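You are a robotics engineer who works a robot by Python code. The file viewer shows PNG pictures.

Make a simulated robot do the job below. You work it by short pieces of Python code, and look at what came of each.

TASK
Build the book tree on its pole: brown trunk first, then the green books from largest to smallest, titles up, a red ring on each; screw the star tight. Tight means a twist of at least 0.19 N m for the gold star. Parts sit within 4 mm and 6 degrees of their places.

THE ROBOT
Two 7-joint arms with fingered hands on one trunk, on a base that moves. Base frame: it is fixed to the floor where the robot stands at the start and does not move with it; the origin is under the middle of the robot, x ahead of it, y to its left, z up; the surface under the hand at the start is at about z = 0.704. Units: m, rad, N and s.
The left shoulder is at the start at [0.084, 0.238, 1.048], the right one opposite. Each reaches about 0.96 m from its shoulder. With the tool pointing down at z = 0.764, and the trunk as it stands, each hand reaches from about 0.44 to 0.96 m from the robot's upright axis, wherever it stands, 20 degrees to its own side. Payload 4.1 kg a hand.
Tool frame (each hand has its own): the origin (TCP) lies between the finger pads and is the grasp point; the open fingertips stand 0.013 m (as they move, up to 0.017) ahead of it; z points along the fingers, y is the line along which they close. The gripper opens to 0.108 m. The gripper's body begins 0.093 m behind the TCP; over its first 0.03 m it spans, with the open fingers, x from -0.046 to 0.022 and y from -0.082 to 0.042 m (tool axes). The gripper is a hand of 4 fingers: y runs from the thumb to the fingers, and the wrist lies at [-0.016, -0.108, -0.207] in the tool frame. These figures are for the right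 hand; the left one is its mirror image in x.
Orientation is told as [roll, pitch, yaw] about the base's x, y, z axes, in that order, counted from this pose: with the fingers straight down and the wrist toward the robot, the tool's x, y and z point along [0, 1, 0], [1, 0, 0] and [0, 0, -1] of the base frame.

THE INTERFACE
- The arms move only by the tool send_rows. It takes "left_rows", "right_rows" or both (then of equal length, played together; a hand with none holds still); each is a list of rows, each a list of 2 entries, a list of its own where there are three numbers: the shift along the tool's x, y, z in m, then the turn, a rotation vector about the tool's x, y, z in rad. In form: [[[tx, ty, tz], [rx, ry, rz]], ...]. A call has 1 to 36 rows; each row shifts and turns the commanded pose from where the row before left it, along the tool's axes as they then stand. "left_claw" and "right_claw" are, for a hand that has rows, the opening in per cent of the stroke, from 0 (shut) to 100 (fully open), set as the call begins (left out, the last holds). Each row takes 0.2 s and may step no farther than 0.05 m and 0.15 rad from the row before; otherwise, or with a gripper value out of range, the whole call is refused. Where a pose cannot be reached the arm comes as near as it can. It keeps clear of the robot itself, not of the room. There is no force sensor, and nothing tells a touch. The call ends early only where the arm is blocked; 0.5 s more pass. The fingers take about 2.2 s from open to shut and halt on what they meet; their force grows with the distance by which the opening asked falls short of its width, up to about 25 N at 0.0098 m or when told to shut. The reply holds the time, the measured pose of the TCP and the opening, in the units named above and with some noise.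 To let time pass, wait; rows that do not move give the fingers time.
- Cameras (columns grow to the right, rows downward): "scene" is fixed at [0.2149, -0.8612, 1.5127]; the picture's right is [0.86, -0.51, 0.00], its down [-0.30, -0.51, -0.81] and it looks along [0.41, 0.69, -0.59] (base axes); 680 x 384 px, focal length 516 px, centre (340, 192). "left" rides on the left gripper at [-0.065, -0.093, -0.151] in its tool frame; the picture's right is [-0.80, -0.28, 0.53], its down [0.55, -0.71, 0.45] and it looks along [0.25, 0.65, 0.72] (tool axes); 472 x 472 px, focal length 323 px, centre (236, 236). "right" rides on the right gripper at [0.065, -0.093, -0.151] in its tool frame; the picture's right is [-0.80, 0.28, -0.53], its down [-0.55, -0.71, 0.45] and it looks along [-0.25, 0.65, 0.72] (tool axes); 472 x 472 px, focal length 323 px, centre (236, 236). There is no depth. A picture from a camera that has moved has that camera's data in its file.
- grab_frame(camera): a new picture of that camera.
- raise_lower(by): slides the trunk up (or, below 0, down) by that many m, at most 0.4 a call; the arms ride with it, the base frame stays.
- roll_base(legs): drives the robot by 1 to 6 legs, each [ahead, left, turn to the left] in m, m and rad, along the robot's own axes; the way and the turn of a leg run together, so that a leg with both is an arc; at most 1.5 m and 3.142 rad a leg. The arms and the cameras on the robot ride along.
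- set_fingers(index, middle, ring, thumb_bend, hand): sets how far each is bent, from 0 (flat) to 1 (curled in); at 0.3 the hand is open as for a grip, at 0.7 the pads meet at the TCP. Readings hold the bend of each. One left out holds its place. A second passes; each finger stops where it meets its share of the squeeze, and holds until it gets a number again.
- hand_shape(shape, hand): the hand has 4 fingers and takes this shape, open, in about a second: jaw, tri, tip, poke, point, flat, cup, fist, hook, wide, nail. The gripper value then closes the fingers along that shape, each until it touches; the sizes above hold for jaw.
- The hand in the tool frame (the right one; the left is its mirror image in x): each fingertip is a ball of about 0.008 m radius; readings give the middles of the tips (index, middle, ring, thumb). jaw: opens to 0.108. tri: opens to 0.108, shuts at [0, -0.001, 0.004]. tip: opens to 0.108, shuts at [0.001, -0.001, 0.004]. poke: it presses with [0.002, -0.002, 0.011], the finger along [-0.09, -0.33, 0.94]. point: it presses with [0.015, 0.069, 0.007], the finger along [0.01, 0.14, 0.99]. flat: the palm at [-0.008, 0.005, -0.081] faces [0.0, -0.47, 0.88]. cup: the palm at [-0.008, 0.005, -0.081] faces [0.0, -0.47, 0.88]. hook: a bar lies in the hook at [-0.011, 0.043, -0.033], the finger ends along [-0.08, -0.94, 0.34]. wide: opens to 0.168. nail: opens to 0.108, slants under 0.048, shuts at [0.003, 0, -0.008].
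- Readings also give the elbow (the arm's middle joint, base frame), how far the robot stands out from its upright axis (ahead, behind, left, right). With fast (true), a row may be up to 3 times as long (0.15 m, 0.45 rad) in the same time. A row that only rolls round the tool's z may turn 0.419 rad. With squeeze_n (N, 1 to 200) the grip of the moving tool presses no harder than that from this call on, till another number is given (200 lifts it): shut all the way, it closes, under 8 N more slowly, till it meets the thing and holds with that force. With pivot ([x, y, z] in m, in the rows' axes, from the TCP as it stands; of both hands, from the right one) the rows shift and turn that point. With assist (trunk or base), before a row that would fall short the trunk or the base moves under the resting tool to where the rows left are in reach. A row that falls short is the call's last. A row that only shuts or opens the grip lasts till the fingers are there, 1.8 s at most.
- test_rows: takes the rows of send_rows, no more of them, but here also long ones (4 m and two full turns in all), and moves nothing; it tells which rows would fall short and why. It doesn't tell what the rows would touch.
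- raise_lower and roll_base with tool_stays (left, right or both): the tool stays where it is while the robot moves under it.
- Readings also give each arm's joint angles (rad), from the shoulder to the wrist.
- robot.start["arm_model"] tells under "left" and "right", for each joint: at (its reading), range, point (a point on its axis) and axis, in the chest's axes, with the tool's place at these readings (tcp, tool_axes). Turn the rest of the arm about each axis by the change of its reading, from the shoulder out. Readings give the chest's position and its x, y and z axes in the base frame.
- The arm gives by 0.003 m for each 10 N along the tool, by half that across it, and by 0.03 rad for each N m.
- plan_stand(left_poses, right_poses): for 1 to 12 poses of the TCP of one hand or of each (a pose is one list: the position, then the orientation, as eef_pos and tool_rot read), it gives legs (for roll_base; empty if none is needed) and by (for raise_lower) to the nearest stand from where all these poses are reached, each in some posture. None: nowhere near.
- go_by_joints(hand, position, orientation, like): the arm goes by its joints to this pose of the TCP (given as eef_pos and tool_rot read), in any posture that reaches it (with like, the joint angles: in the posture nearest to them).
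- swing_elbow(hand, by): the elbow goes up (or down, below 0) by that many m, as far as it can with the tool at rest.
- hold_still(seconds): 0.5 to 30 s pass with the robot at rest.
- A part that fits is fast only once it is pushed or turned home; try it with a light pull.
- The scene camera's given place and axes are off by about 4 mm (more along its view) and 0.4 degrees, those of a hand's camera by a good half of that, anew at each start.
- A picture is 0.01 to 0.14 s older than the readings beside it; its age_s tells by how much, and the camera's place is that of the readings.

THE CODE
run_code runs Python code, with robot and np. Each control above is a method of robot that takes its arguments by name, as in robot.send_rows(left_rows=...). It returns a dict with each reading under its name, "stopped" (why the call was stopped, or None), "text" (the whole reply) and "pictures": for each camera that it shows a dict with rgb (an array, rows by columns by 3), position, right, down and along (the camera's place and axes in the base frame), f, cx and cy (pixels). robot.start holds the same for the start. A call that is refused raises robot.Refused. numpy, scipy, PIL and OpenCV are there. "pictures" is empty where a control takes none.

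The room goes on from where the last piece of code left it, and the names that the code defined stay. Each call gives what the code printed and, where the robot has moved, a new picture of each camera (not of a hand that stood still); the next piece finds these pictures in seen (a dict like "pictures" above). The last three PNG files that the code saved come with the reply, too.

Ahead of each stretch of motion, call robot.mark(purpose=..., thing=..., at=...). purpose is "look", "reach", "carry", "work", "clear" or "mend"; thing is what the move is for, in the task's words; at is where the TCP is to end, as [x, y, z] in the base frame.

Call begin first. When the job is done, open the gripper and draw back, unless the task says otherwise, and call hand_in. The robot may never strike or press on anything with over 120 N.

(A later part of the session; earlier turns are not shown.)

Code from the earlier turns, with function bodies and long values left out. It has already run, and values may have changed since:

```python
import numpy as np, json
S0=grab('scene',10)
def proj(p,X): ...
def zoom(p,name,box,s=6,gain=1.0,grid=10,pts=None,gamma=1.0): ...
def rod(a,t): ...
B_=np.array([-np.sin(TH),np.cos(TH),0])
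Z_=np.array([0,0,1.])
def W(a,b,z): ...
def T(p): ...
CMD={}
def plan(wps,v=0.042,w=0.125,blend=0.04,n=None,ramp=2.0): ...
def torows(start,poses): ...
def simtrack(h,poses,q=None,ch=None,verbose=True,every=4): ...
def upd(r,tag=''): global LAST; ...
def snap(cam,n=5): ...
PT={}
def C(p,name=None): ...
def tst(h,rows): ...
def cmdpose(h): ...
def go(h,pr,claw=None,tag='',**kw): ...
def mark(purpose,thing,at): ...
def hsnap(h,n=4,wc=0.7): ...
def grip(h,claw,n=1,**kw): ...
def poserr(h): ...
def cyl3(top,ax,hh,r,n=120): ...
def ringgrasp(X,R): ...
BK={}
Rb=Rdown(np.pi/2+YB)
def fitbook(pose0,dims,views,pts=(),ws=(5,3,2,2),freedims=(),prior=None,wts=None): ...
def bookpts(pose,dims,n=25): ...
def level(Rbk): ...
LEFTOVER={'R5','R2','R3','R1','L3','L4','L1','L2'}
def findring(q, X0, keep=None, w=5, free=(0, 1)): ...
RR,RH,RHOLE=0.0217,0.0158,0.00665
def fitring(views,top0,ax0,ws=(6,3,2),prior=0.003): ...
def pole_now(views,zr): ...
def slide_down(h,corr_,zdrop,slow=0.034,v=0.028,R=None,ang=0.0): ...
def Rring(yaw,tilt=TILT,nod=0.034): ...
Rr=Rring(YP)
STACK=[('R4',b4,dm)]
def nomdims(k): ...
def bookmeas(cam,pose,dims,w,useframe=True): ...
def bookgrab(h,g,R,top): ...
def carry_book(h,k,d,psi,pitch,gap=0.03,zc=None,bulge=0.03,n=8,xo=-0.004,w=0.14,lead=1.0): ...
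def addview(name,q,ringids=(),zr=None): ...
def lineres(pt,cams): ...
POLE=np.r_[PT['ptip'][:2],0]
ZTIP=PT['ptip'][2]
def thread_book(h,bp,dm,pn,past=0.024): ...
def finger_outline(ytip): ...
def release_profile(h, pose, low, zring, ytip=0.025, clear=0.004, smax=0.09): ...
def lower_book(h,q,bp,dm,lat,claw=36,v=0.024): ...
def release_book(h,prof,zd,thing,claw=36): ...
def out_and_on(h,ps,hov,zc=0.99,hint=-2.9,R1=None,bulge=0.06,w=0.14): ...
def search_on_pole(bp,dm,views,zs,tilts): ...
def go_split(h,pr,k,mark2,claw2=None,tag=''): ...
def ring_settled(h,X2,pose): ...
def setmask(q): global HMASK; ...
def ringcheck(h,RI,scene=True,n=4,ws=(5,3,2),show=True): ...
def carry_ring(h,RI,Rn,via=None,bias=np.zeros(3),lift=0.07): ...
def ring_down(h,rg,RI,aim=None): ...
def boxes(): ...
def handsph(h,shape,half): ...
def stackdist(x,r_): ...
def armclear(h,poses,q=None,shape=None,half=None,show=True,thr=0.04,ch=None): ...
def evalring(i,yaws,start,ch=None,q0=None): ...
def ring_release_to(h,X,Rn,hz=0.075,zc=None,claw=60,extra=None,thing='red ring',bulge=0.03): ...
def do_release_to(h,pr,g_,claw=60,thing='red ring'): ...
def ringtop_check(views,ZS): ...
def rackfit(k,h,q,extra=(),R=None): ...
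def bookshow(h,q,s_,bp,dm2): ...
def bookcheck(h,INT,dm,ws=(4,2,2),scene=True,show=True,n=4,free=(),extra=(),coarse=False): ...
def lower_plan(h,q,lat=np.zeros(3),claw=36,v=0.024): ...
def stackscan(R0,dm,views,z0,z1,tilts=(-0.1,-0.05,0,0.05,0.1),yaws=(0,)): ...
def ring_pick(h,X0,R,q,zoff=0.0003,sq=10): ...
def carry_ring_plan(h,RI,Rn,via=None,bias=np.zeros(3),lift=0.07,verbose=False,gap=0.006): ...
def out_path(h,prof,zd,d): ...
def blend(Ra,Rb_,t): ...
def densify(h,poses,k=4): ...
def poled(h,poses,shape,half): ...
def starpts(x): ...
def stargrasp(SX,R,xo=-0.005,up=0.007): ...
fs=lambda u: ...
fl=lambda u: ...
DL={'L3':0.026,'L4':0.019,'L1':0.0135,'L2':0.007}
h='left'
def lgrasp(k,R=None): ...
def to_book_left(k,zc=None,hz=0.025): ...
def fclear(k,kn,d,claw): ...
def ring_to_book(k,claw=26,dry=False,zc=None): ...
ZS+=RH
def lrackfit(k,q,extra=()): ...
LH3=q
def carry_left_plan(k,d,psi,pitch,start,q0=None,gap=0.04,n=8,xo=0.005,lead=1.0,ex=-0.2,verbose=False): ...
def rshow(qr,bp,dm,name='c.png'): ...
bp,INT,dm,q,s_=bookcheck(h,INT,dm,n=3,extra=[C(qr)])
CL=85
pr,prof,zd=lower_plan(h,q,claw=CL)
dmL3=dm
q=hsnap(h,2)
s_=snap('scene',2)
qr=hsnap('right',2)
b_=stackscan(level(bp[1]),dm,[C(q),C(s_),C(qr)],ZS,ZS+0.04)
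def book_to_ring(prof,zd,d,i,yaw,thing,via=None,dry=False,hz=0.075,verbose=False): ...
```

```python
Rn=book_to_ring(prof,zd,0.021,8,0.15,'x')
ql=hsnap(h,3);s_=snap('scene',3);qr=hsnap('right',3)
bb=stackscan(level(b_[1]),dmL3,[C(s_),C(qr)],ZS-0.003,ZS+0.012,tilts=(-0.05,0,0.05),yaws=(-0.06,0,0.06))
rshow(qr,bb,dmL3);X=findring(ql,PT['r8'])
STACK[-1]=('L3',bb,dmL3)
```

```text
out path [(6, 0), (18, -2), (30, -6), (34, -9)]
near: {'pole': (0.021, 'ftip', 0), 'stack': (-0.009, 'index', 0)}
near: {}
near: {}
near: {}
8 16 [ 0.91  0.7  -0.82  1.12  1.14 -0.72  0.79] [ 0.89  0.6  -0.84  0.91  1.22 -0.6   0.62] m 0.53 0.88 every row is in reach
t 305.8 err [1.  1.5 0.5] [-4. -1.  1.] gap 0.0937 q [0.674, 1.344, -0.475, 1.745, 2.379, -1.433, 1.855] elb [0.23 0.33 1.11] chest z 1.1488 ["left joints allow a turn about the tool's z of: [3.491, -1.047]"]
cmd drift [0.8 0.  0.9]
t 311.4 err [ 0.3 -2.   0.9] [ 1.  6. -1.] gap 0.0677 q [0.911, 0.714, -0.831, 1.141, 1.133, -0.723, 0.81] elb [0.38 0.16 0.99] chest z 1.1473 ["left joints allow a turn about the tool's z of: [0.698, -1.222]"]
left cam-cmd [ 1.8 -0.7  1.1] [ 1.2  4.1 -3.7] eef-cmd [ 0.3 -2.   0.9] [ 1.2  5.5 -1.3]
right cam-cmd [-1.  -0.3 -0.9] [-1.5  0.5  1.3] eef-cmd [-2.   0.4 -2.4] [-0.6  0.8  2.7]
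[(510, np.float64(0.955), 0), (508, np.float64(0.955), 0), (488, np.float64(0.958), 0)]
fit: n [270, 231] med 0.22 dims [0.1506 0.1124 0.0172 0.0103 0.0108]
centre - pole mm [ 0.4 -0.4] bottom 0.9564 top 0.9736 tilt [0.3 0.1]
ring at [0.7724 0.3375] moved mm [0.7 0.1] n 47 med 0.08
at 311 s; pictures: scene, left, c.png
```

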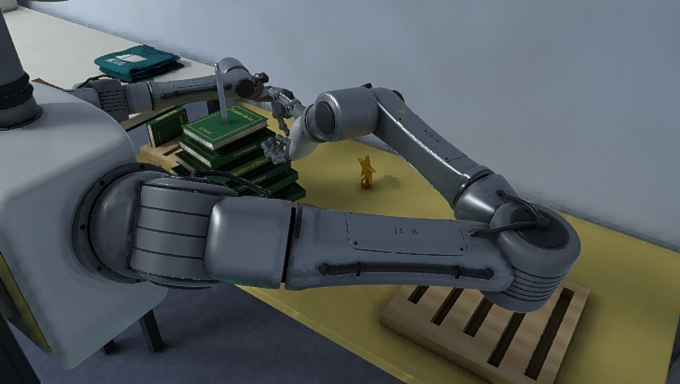

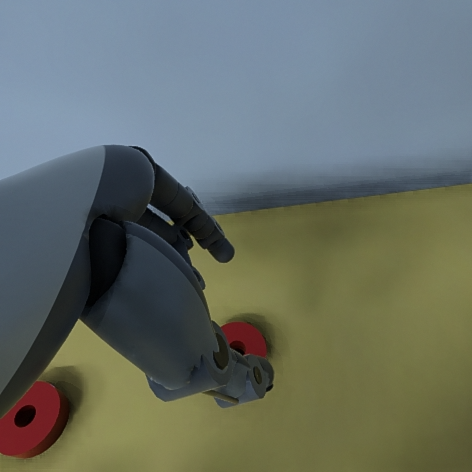

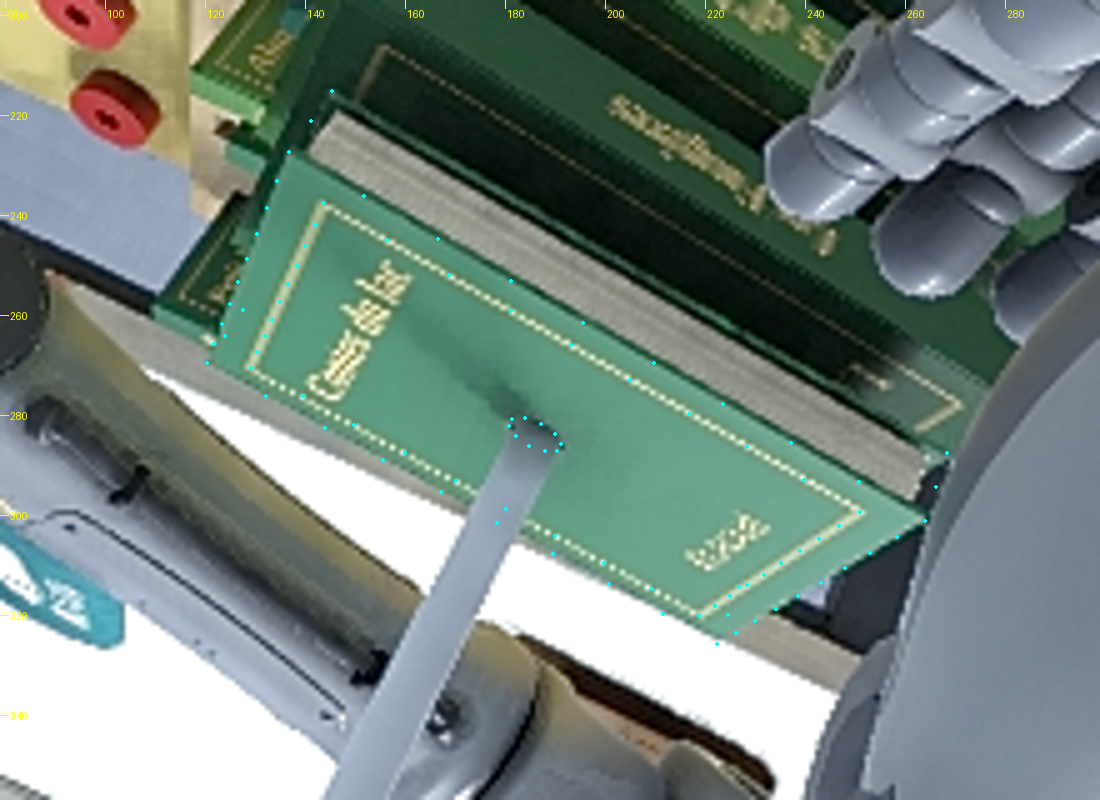

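```python
ZS=0.9730
RI=ring_pick(h,PT['r8'],Rn,ql,zoff=0.0005)
if RI is not None:
    pr=carry_ring_plan(h,RI,Rr,verbose=True,lift=0.12)
```

```text
ring at [0.7724 0.3375] moved mm [0.7 0.1] n 47 med 0.08
t 313.1 err [ 0.3 -0.7  1.4] [ 3.  1. -3.] gap 0.0678 q [0.888, 0.614, -0.862, 0.939, 1.215, -0.593, 0.642] elb [0.39 0.13 0.97] chest z 1.1481 ["left joints allow a turn about the tool's z of: [0.0, -1.047]"]
left cam-cmd [ 1.2 -0.6 -0.9] [ 0.2  0.8 -2.1] eef-cmd [ 0.3 -0.7  1.4] [ 3.1  0.8 -3.2]
tips z [0.7133 0.7151]
ring at [0.7733 0.338 ] moved mm [1.2 0.5] n 108 med 0.18
t 316.6 err [ 0.6 -0.7  1.6] [ 3.  1. -3.] gap 0.0343 q [0.89, 0.613, -0.862, 0.937, 1.213, -0.595, 0.644] elb [0.39 0.13 0.97] chest z 1.1481 ["left joints allow a turn about the tool's z of: [0.0, -1.047]"]
[-0.0005, 0.0225, 0.0042] [0.0024, -0.0322, 0.0028]
left cam-cmd [ 1.4 -0.6 -0.6] [ 0.9  2.1 -1.4] eef-cmd [ 0.6 -0.7  1.6] [ 3.1  0.8 -3.2]
ring at [0.7699 0.3355] moved mm [-3.5 -2.5] n 79 med 0.14
in tool [-0.0004 -0.0033  0.0005]
0 tcp [ 0.84 -0.01  0.72] [ 0.9   0.61 -0.86  0.92  1.23 -0.6   0.63] e0.000 elb [0.39 0.13 0.97] wr [0.72 0.1  0.89] pole 0.17
2 tcp [ 0.84 -0.01  0.74] [ 0.9   0.64 -0.85  0.99  1.19 -0.63  0.69] e0.000 elb [0.39 0.14 0.98] wr [0.72 0.1  0.91] pole 0.18
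4 tcp [ 0.84 -0.01  0.78] [ 0.91  0.7  -0.84  1.09  1.16 -0.69  0.77] e0.000 elb [0.39 0.15 0.99] wr [0.72 0.1  0.95] pole 0.18
6 tcp [ 0.83 -0.01  0.86] [ 0.95  0.8  -0.81  1.27  1.2  -0.81  0.82] e0.000 elb [0.38 0.18 1.03] wr [0.72 0.1  1.03] pole 0.19
8 tcp [ 0.79 -0.02  0.92] [ 0.97  0.91 -0.76  1.45  1.37 -0.93  0.7 ] e0.000 elb [0.37 0.22 1.06] wr [0.69 0.11 1.09] pole 0.20
10 tcp [ 0.74 -0.04  0.98] [ 1.01  1.   -0.7   1.56  1.55 -1.05  0.58] e0.000 elb [0.36 0.23 1.09] wr [0.67 0.11 1.15] pole 0.20
12 tcp [ 0.7  -0.05  1.05] [ 1.07  1.05 -0.64  1.63  1.72 -1.19  0.48] e0.000 elb [0.36 0.24 1.12] wr [0.66 0.11 1.22] pole 0.22
14 tcp [ 0.65 -0.06  1.11] [ 1.15  1.08 -0.58  1.66  1.88 -1.33  0.41] e0.000 elb [0.36 0.25 1.15] wr [0.64 0.1  1.28] pole 0.25
16 tcp [ 0.59 -0.08  1.14] [ 1.13  1.18 -0.52  1.88  1.96 -1.32  0.54] e0.000 elb [0.33 0.27 1.16] wr [0.58 0.08 1.31] pole 0.26
18 tcp [ 0.52 -0.09  1.14] [ 1.07  1.28 -0.47  2.11  1.97 -1.23  0.67] e0.000 elb [0.3  0.29 1.17] wr [0.52 0.07 1.31] pole 0.25
19 tcp [ 0.52 -0.09  1.13] [ 1.04  1.29 -0.47  2.14  1.96 -1.21  0.67] e0.000 elb [0.3  0.3  1.16] wr [0.51 0.07 1.3 ] pole 0.24
n 20 q [ 1.04  1.29 -0.47  2.14  1.96 -1.21  0.67] margin 0.37 arm-pole 0.17 hand-pole (np.float64(0.028), 19, 6)
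near: {'pole': (0.014, 'ttip', 19)}
every row is in reach
at 317 s; pictures: scene, left, a.png
```

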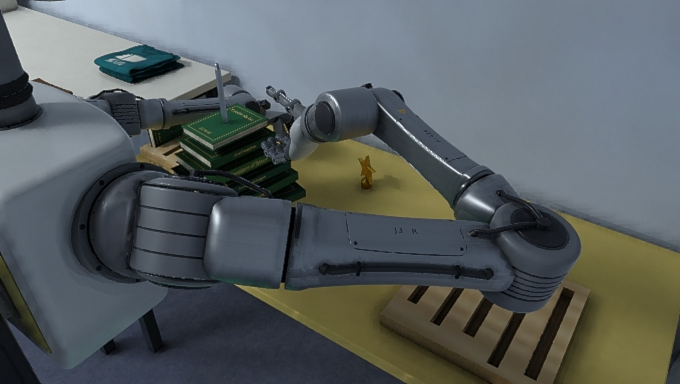

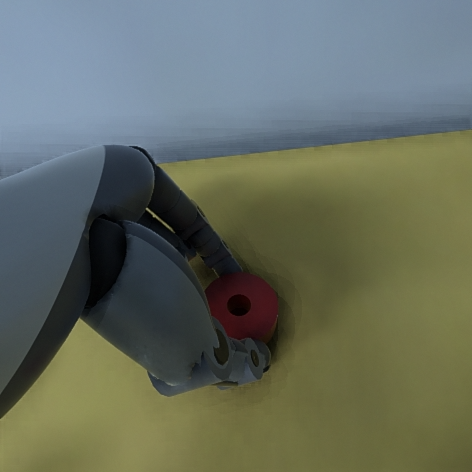

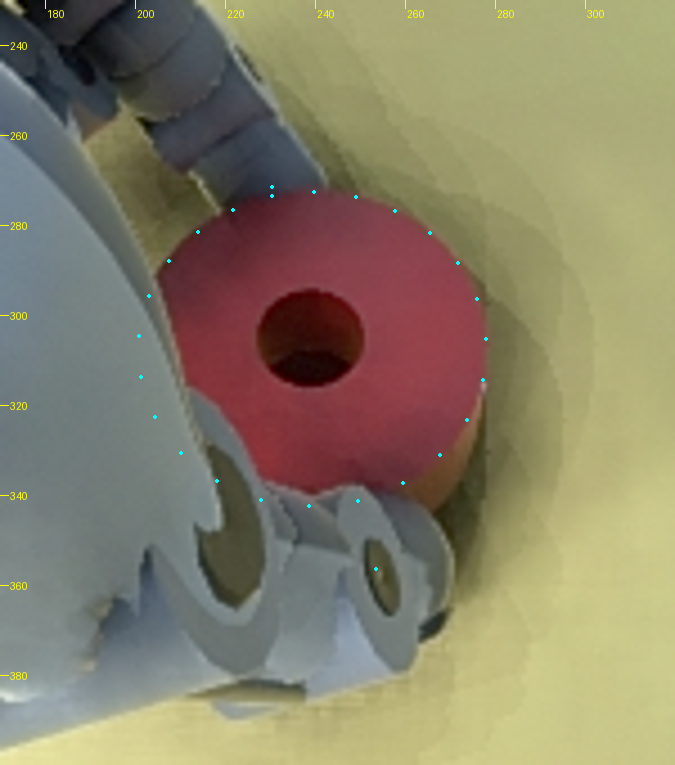

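```python
mark('carry','red ring',np.r_[pr[0][-1][0][:2],ZS+RH])
r=go(h,pr,tag='ring over')
rg,RI,q,s_=ringcheck(h,RI)
def ringside(rg):
    qr=hsnap('right',3);cr=C(qr);u=proj(cr,rg[0]);x0,y0=int(u[0]-45),int(min(372,u[1]-60))
    zoom(qr,'c.png',(x0,y0,x0+90,y0+100),6,1.6,gamma=0.7,grid=20,pts=proj(cr,np.vstack([cyl3(rg[0],rg[1],RH,RR,24),[POLE+z*Z_ for z in np.arange(1.05,1.108,0.0057)]])))
ringside(rg)
```

```text
t 321.2 err [-0.5  0.   1.9] [-3.  5.  1.] gap 0.0347 q [1.054, 1.297, -0.475, 2.145, 1.976, -1.204, 0.677] elb [0.29 0.3  1.16] chest z 1.1437 ["left joints allow a turn about the tool's z of: [2.094, -2.967]"]
left cam-cmd [ 1.3  0.2 -0. ] [-4.3  5.3 -1. ] eef-cmd [-0.5  0.   1.9] [-3.5  4.7  1. ]
ring fit n [71, 48, 17, 57] med 0.13
bottom hole - pole mm [-0.2  0.6] z 1.1168 tilt [0.8 0.7] in tool [-0.0015 -0.0041 -0.0021] [-0.517 -0.034 -0.855]
right cam-cmd [-1.6 -1.8 -0. ] [-1.4  1.9  0.8] eef-cmd [-1.8  0.1 -1.2] [-0.6  0.9 -0.3]
at 321 s; pictures: scene, left, a.png, b.png, c.png
```

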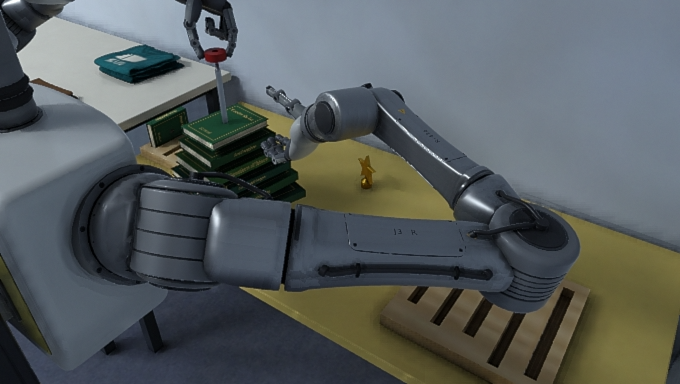

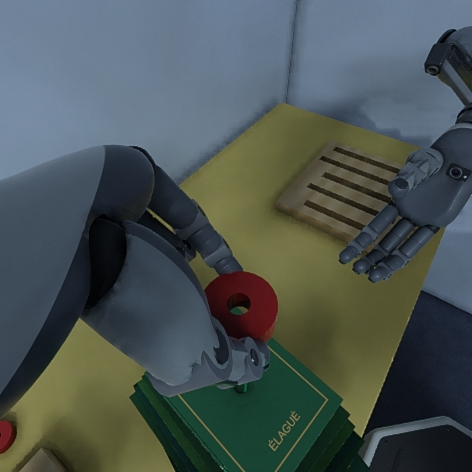

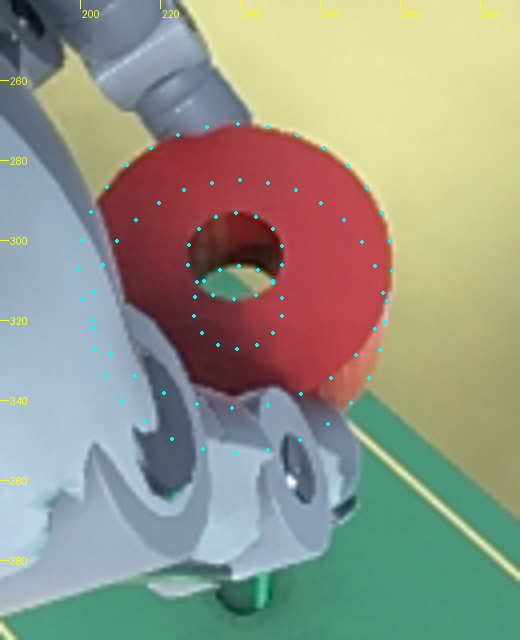

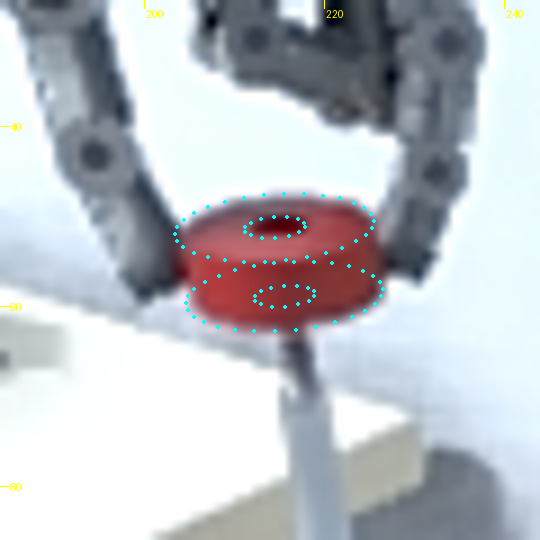

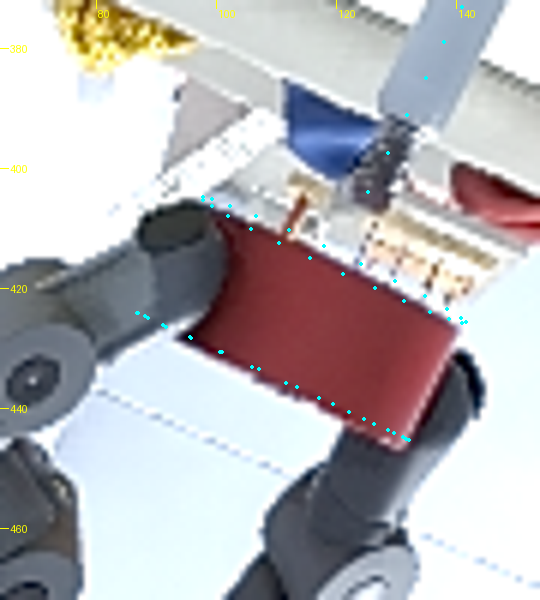

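```python
rg,RI,q,s_=ring_down(h,rg,RI)
g=ring_to_book('L4',claw=30,dry=True)
q0=[0.83,1.0,-0.95,1.45,0.72,-1.85,2.15]
for tilt in(0,-0.1,-0.2):
    Rg=Rb@rod(np.array([0,1.,0]),tilt);qg,_,m=simtrack(h,[(g,Rg)]*3,q=q0,verbose=False);print(tilt,qg.round(2),T(Rg[:,2]).round(2));armclear(h,[(g,Rg)],q=qg,shape='jaw',half=0.017)
    P_,_,_=carry_left_plan('L4',DL['L4'],-0.2,0.03,(g,Rg),q0=qg)
```

```text
near: {'pole': (0.007, 'ttip', 12), 'stack': (0.001, 'ttip', 12)}
t 324.3 err [-0.2  0.7 -0.1] [-1.  3. -0.] gap 0.0346 q [0.789, 1.248, -0.586, 2.232, 1.723, -1.018, 0.595] elb [0.27 0.31 1.09] chest z 1.1437 ["left joints allow a turn about the tool's z of: [3.316, -3.142]"]
left cam-cmd [1.6 1.2 0.6] [ 0.3  5.  -0.7] eef-cmd [-0.2  0.7 -0.1] [-0.8  3.1 -0.1]
ring fit n [64, 36, 0] med 0.08
bottom hole - pole mm [-0.1  1.2] z 0.9755 tilt [0.6 0. ] in tool [-0.002  -0.005  -0.0029] [-0.524 -0.03  -0.851]
near: {'pole': (0.021, 'curl', 0), 'stack': (0.012, 'itip', 0)}
near: {}
near: {'L4': (0.017, 'ftip', 18), 'table2': (0.039, 'finger', 18)}
4 19 [ 0.92  1.16 -1.09  1.46  0.87 -1.66  2.08] m 0.35 every row is in reach
0 [ 0.8   1.07 -0.95  1.38  0.74 -1.65  2.04] [ 0.  0. -1.]
near: {'L4': (0.004, 'itip', 0), 'table2': (0.021, 'finger', 0)}
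psi -0.2 n 21 q [ 0.96  1.38 -0.52  1.92  2.48 -1.35  2.21] margin 0.17 near: {'L4': (-0.003, 'itip', 0), 'table2': (0.03, 'finger', 0), 'pole': (0.01, 'ftip', 20)}
-0.1 [ 0.73  1.1  -0.92  1.46  0.69 -1.6   2.12] [ 0.1  0.  -1. ]
near: {'L4': (0.004, 'itip', 0), 'table2': (0.019, 'finger', 0), 'lrack': (0.039, 'ftip', 0)}
psi -0.2 n 21 q [ 0.88  1.36 -0.42  1.96  2.42 -1.32  2.17] margin 0.26 near: {'L4': (-0.003, 'itip', 0), 'table2': (0.028, 'finger', 0), 'pole': (0.01, 'ftip', 20)}
-0.2 [ 0.67  1.13 -0.88  1.53  0.63 -1.54  2.21] [ 0.2   0.   -0.98]
near: {'L4': (0.004, 'itip', 0), 'table2': (0.018, 'finger', 0), 'lrack': (0.037, 'ftip', 0)}
psi -0.2 n 21 q [ 0.81  1.34 -0.34  1.99  2.36 -1.29  2.13] margin 0.34 near: {'L4': (-0.003, 'itip', 0), 'table2': (0.026, 'finger', 0), 'pole': (0.01, 'ftip', 20)}
at 324 s; pictures: scene, left, a.png
```

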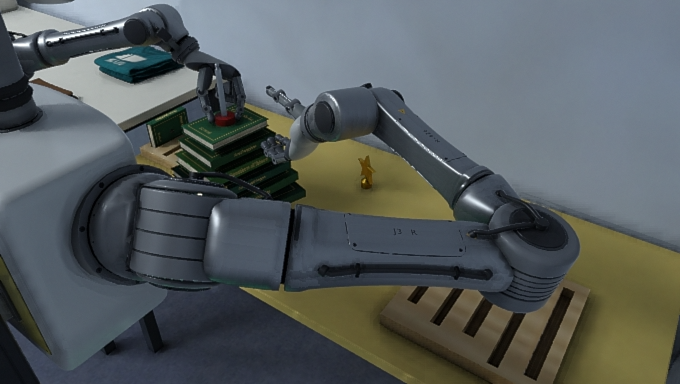

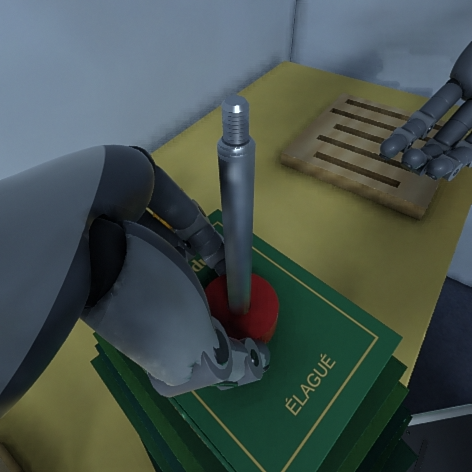

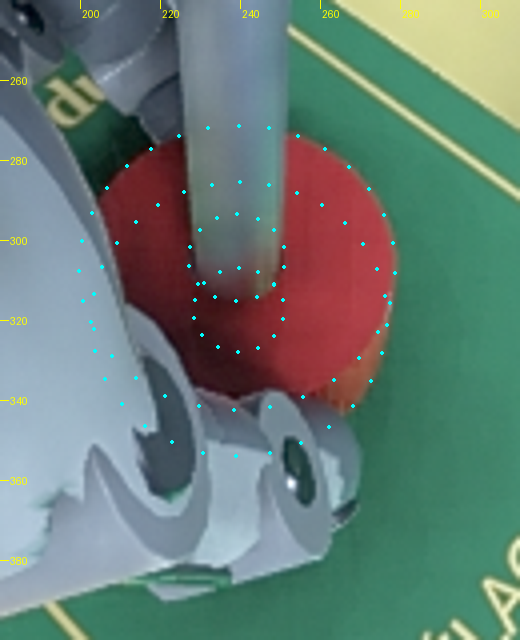

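```python
LPOLE=hsnap(h,6)
g=ring_to_book('L4',claw=32);ZS+=RH
q=hsnap(h,3);s_=snap('scene',3);ringtop_check([C(s_)],ZS);print(ZS)
bp,dm=lrackfit('L4',q,[C(S0),C(LH3)])
```

```text
left cam-cmd [1.6 1.2 0.6] [ 0.3  5.  -0.7] eef-cmd [-0.2  0.7 -0.1] [-0.8  3.1 -0.1]
near: {'pole': (0.021, 'curl', 0), 'stack': (0.012, 'itip', 0)}
near: {}
near: {'L4': (0.017, 'ftip', 18), 'table2': (0.039, 'finger', 18)}
4 19 [ 0.92  1.16 -1.09  1.46  0.87 -1.66  2.08] m 0.35 every row is in reach
t 325.9 err [-0.2  0.7  0.2] [ 2.  1. -3.] gap 0.068 q [0.791, 1.25, -0.586, 2.232, 1.723, -1.018, 0.597] elb [0.27 0.31 1.09] chest z 1.1437 ["left joints allow a turn about the tool's z of: [3.316, -3.142]"]
t 327.9 err [ 0.8 -0.2  0.9] [ 2.  1. -3.] gap 0.0665 q [0.908, 1.281, -0.501, 2.079, 1.918, -1.161, 0.506] elb [0.28 0.3  1.13] chest z 1.1437 ["left joints allow a turn about the tool's z of: [2.094, -3.142]"]
cmd drift [ 0.5 -0.1  0.6]
t 333.0 err [ 1.2 -2.2  0.7] [-0.  1. -2.] gap 0.0346 q [0.866, 1.145, -1.007, 1.466, 0.826, -1.691, 2.068] elb [0.3  0.28 1.07] chest z 1.1467 ["left joints allow a turn about the tool's z of: [2.793, -1.047]"]
left cam-cmd [-0.  -1.7 -0.2] [-0.9  0.6 -0.6] eef-cmd [ 1.2 -2.2  0.7] [-0.4  0.9 -1.8]
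0.9888
fit: n [142, 55, 105] med 0.12 dims [0.1281 0.0944 0.0213 0.0087 0.0086]
centre [0.6527 0.3166 0.7594] was [0.653  0.3178 0.7598] top z 0.8066 rot [ 1.5 -0.1  0.1] hand [0.6578 0.3156 0.8322]
at 333 s; pictures: scene, left, c.png, a.png
```

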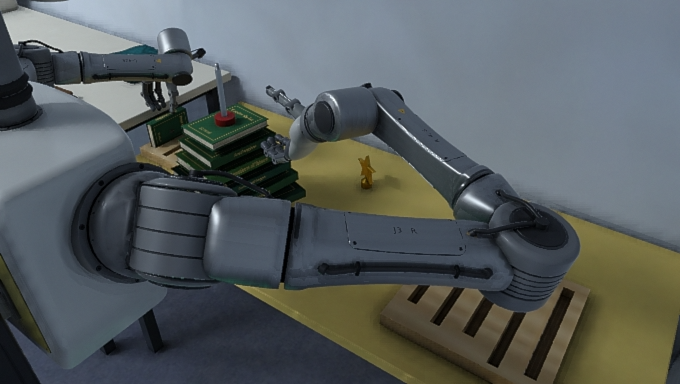

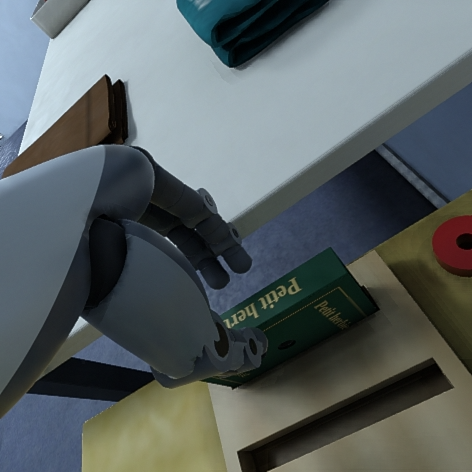

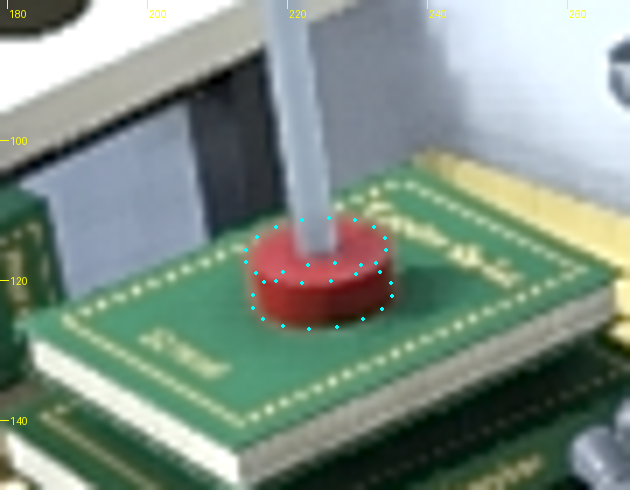

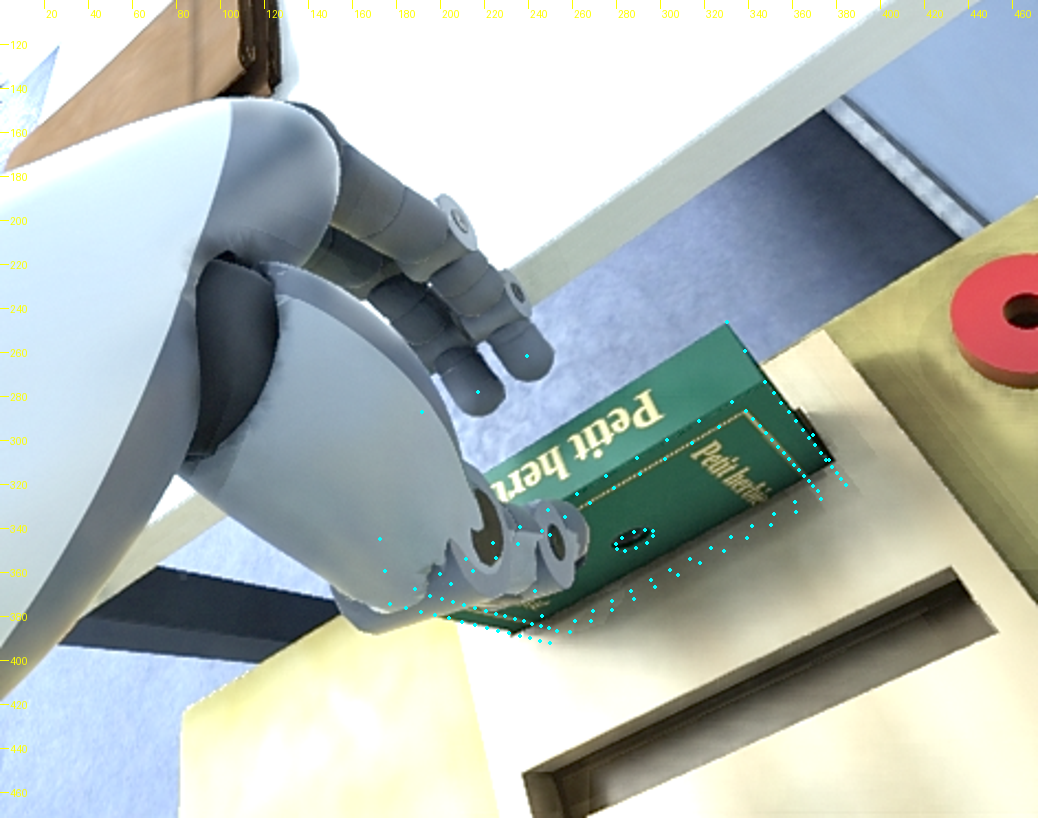

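```python
LH4=q
BK['L4']['th']=0.0208;dm=(0.1281,0.0944,0.0208,(0.0087,0.0086))
g=g+0.0018*B_
bookgrab(h,g,Rb,BK['L4']['top'])
LEFTOVER.discard('L4')
P_,INT,_=carry_left_plan('L4',DL['L4'],-0.2,0.02,CMD[h],verbose=True,xo=0.0055)
pr=(P_,torows(CMD[h],P_));print(tst(h,pr[1])['text'].split('\n')[0])
```

```text
t 334.6 err [ 1.2 -0.9 -0.1] [-1.  2. -3.] gap 0.0346 q [0.838, 1.11, -1.019, 1.421, 0.796, -1.646, 2.073] elb [0.31 0.27 1.06] chest z 1.1467 ["left joints allow a turn about the tool's z of: [1.571, -1.047]"]
t 335.5 err [1.3 1.5 1.4] [ 0.  1. -2.] gap 0.0346 q [0.834, 1.096, -1.049, 1.393, 0.792, -1.611, 2.084] elb [0.31 0.27 1.05] chest z 1.1489 ["left joints allow a turn about the tool's z of: [1.571, -0.873]"]
t 336.8 err [1.4 1.4 1.3] [ 0.  2. -3.] gap 0.0189 q [0.834, 1.096, -1.047, 1.393, 0.792, -1.609, 2.084] elb [0.31 0.27 1.06] chest z 1.1489 ["left joints allow a turn about the tool's z of: [1.571, -0.873]"]
[[-0.0079, 0.0144, 0.0043], [0.0092, 0.0147, 0.0026], [0.0271, 0.0133, 0.0], [0.001, -0.0193, 0.003]]
0 tcp [0.66 0.32 0.8 ] [ 0.85  1.1  -1.05  1.39  0.8  -1.62  2.08] e0.000 elb [0.31 0.27 1.06] wr [0.64 0.21 1.  ] pole 0.27
3 tcp [0.66 0.32 0.88] [ 0.94  1.2  -1.01  1.49  0.89 -1.73  2.03] e0.000 elb [0.31 0.28 1.1 ] wr [0.64 0.21 1.09] pole 0.27
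6 tcp [0.64 0.26 0.95] [ 0.98  1.33 -0.89  1.65  1.22 -1.7   1.84] e0.000 elb [0.28 0.31 1.15] wr [0.61 0.23 1.18] pole 0.27
9 tcp [0.61 0.19 1.02] [ 1.07  1.38 -0.79  1.63  1.66 -1.77  1.82] e0.000 elb [0.27 0.31 1.18] wr [0.6  0.24 1.25] pole 0.31
12 tcp [0.58 0.12 1.08] [ 1.11  1.41 -0.72  1.6   2.07 -1.77  1.9 ] e0.000 elb [0.27 0.31 1.2 ] wr [0.6  0.25 1.27] pole 0.35
15 tcp [0.55 0.05 1.13] [ 1.05  1.45 -0.64  1.65  2.43 -1.63  2.  ] e0.000 elb [0.25 0.32 1.19] wr [0.58 0.24 1.27] pole 0.36
18 tcp [ 0.53 -0.04  1.15] [ 1.02  1.42 -0.59  1.85  2.53 -1.39  2.13] e0.000 elb [0.26 0.32 1.18] wr [0.56 0.17 1.25] pole 0.30
20 tcp [ 0.53 -0.07  1.14] [ 1.01  1.4  -0.6   1.92  2.5  -1.33  2.18] e0.000 elb [0.26 0.31 1.18] wr [0.55 0.14 1.24] pole 0.27
psi -0.2 n 21 q [ 1.01  1.4  -0.6   1.92  2.5  -1.33  2.18] margin 0.23 near: {'table2': (0.028, 'finger', 0), 'pole': (0.011, 'ftip', 20)}
0 [0.588 0.308 0.722] [0.717 0.33  0.816]
2 [0.588 0.308 0.771] [0.717 0.33  0.865]
4 [0.58  0.279 0.83 ] [0.711 0.32  0.926]
6 [0.561 0.218 0.873] [0.697 0.293 0.969]
8 [0.539 0.154 0.926] [0.68  0.251 1.017]
10 [0.517 0.094 0.98 ] [0.662 0.206 1.06 ]
12 [0.498 0.039 1.032] [0.644 0.158 1.097]
14 [ 0.48  -0.012  1.084] [0.625 0.11  1.128]
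16 [ 0.462 -0.06   1.134] [0.606 0.058 1.156]
18 [ 0.449 -0.125  1.135] [ 0.593 -0.007  1.158]
20 [ 0.444 -0.151  1.125] [ 0.588 -0.033  1.148]
every row is in reach
at 337 s; pictures: scene, left
```

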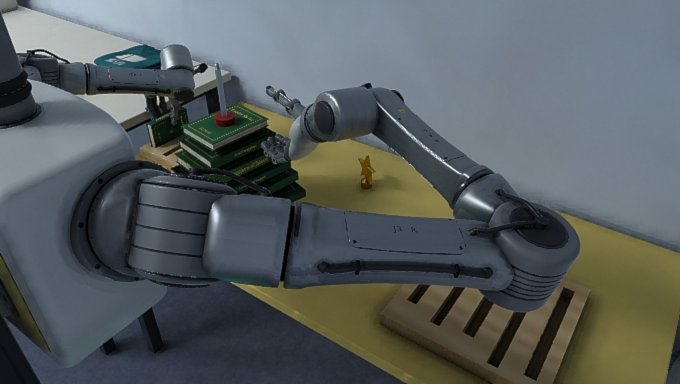

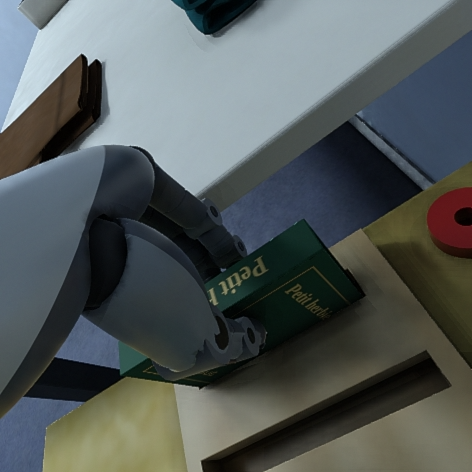

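```python
mark('carry','green book (7th largest)',pr[0][-1][0])
r=go(h,pr,tag='book over')
qr=hsnap('right',3)
bp,INT,dm,q,s_=bookcheck(h,INT,dm,ws=(3,2,2),free=(0,1,2,3,4),coarse=True,extra=[C(qr)]);rshow(qr,bp,dm)
```

```text
t 341.5 err [ 0.9 -0.1  0.7] [1. 0. 0.] gap 0.0151 q [0.908, 1.339, -0.436, 1.937, 2.431, -1.379, 2.255] elb [0.27 0.31 1.15] chest z 1.147 ["left joints allow a turn about the tool's z of: [5.236, -1.047]"]
right cam-cmd [-1.9 -1.6  0.2] [-1.7  1.4  0.9] eef-cmd [-2.1  0.3 -1.1] [-1.6  0.4 -0.3]
left cam-cmd [ 1.6  0.8 -0.1] [-1.   1.6  0.9] eef-cmd [ 0.9 -0.1  0.7] [1.2 0.1 0.2]
fit: n [159, 279, 53] med 0.42 dims [0.1281 0.0944 0.0208 0.0087 0.0086]
fit: n [156, 279, 50] med 0.41 dims [0.1281 0.0944 0.0208 0.0087 0.0086]
fit: n [156, 279, 51] med 0.41 dims [0.1281 0.0944 0.0208 0.0087 0.0086]
fit: n [156, 279, 51] med 0.41 dims [0.1281 0.0944 0.0208 0.0087 0.0086]
fit: n [159, 279, 53] med 0.42 dims [0.1281 0.0944 0.0208 0.0087 0.0086]
fit: n [140, 257, 49] med 0.13 dims [0.129  0.0926 0.0194 0.0088 0.0069]
bottom hole - pole (table axes) mm [-0.5 -0.8] z 1.1290 tilt deg [ 1.6 -0.9] in tool [ 0.0065 -0.0022  0.0283] [-1.7 -0.4 -1.7]
at 341 s; pictures: scene, left, b.png, a.png, c.png
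```

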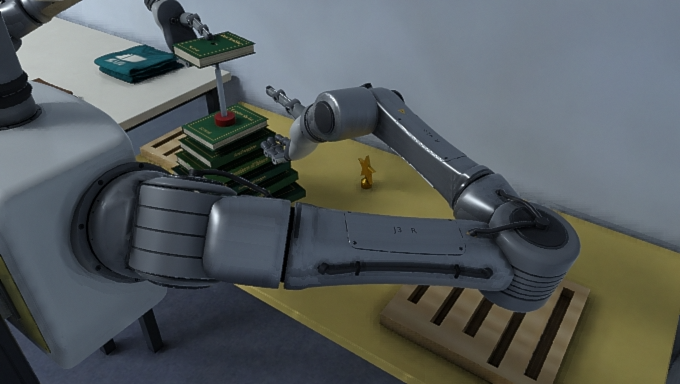

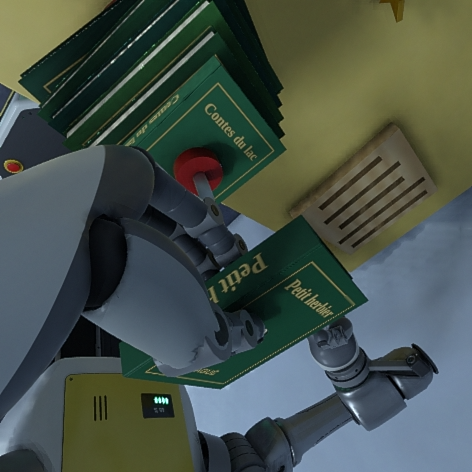

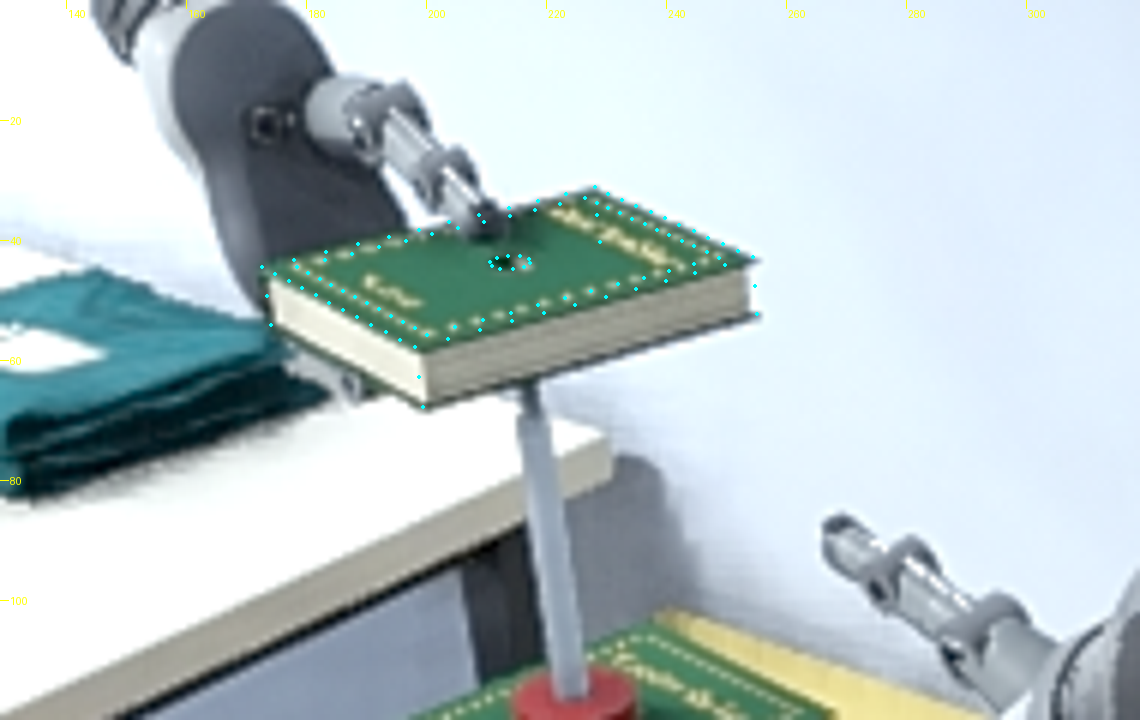

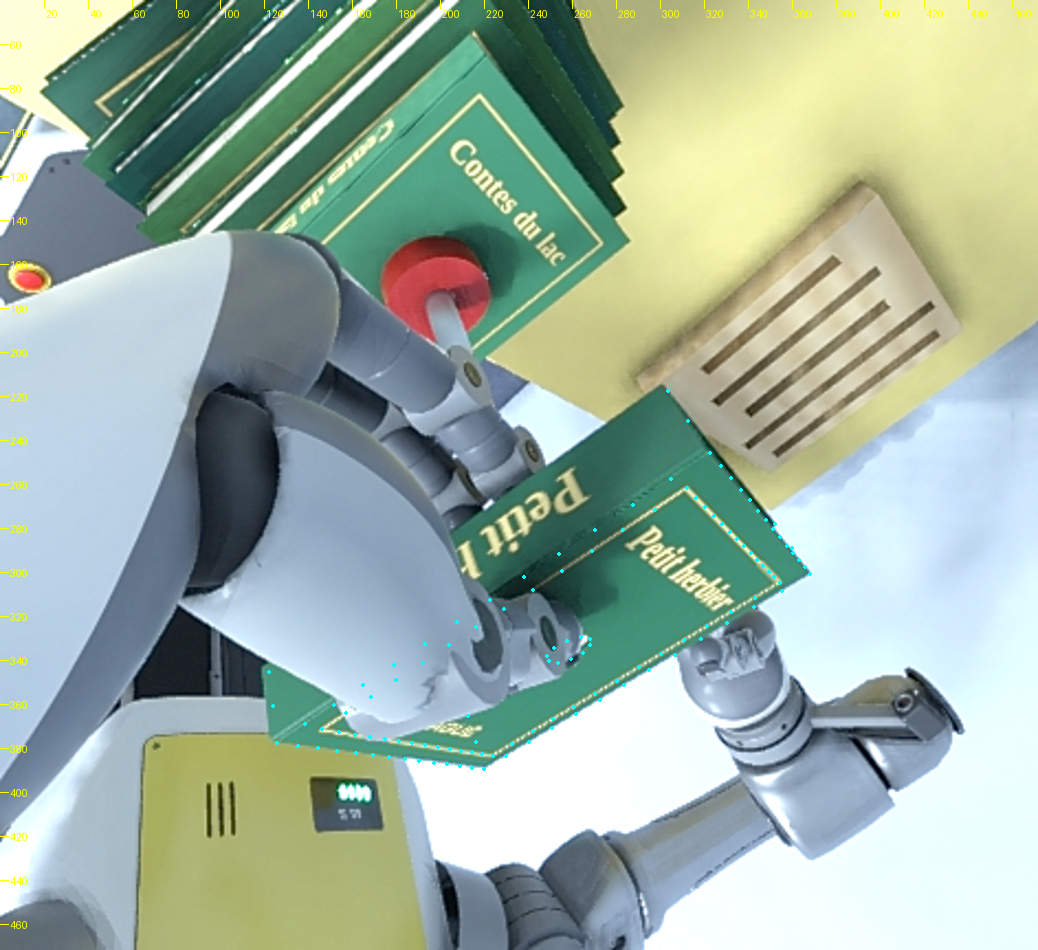

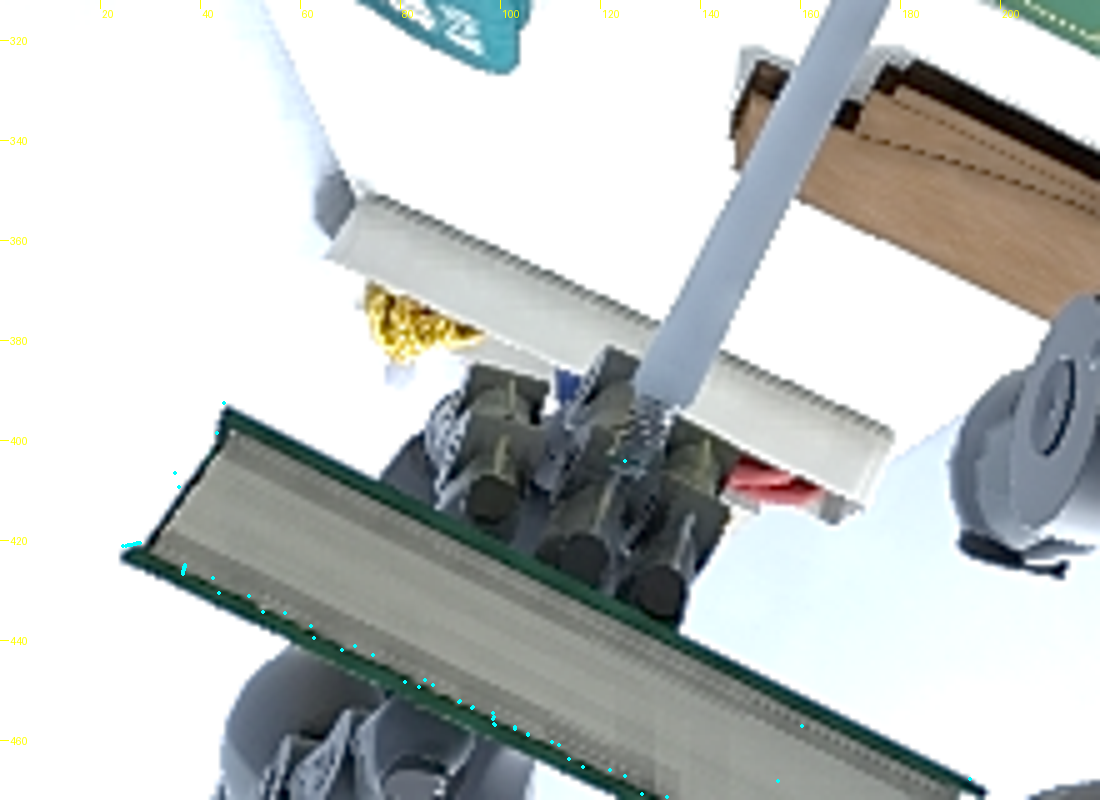

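```python
cq=C(q);cr=C(qr);fz=lambda u:np.array(u)/2.2+[0,40];u=proj(cr,bp[0]);x0,y0=int(max(0,u[0]-110)),int(min(472-160,u[1]-80));fr=lambda u:np.array(u)/5+[x0,y0]
pts=[(cq,(-1,1,-1),fz((662,385)),3),(cq,(-1,-1,1),fz((811,574)),3),(cq,(1,-1,1),fz((487,768)),3),(cq,(1,-1,-1),fz((271,741)),3),(cq,(1,1,-1),fz((262,668)),3),(cr,(-1,1,1),fr((224,406)),3),(cr,(-1,-1,1),fr((119,555)),3),(cr,(1,1,1),fr((987,790)),3)]
dm0=(0.1281,0.0950,0.0212,(0.0087,0.0088))
bp2,dm2,_=fitbook(bp,dm0,[C(s_),cq,cr],pts=pts,ws=(0,2,2),freedims=(0,1,2,3,4))
INT=bookshow(h,q,s_,bp2,dm2);rshow(qr,bp2,dm2)
```

```text
fit: n [142, 259, 50] med 0.15 dims [0.129  0.0931 0.0194 0.0088 0.0071]
bottom hole - pole (table axes) mm [-0.5 -0.8] z 1.1290 tilt deg [ 1.6 -0.9] in tool [ 0.0065 -0.0022  0.0282] [-1.8 -0.4 -1.7]
at 341 s; pictures: b.png, a.png, c.png
```

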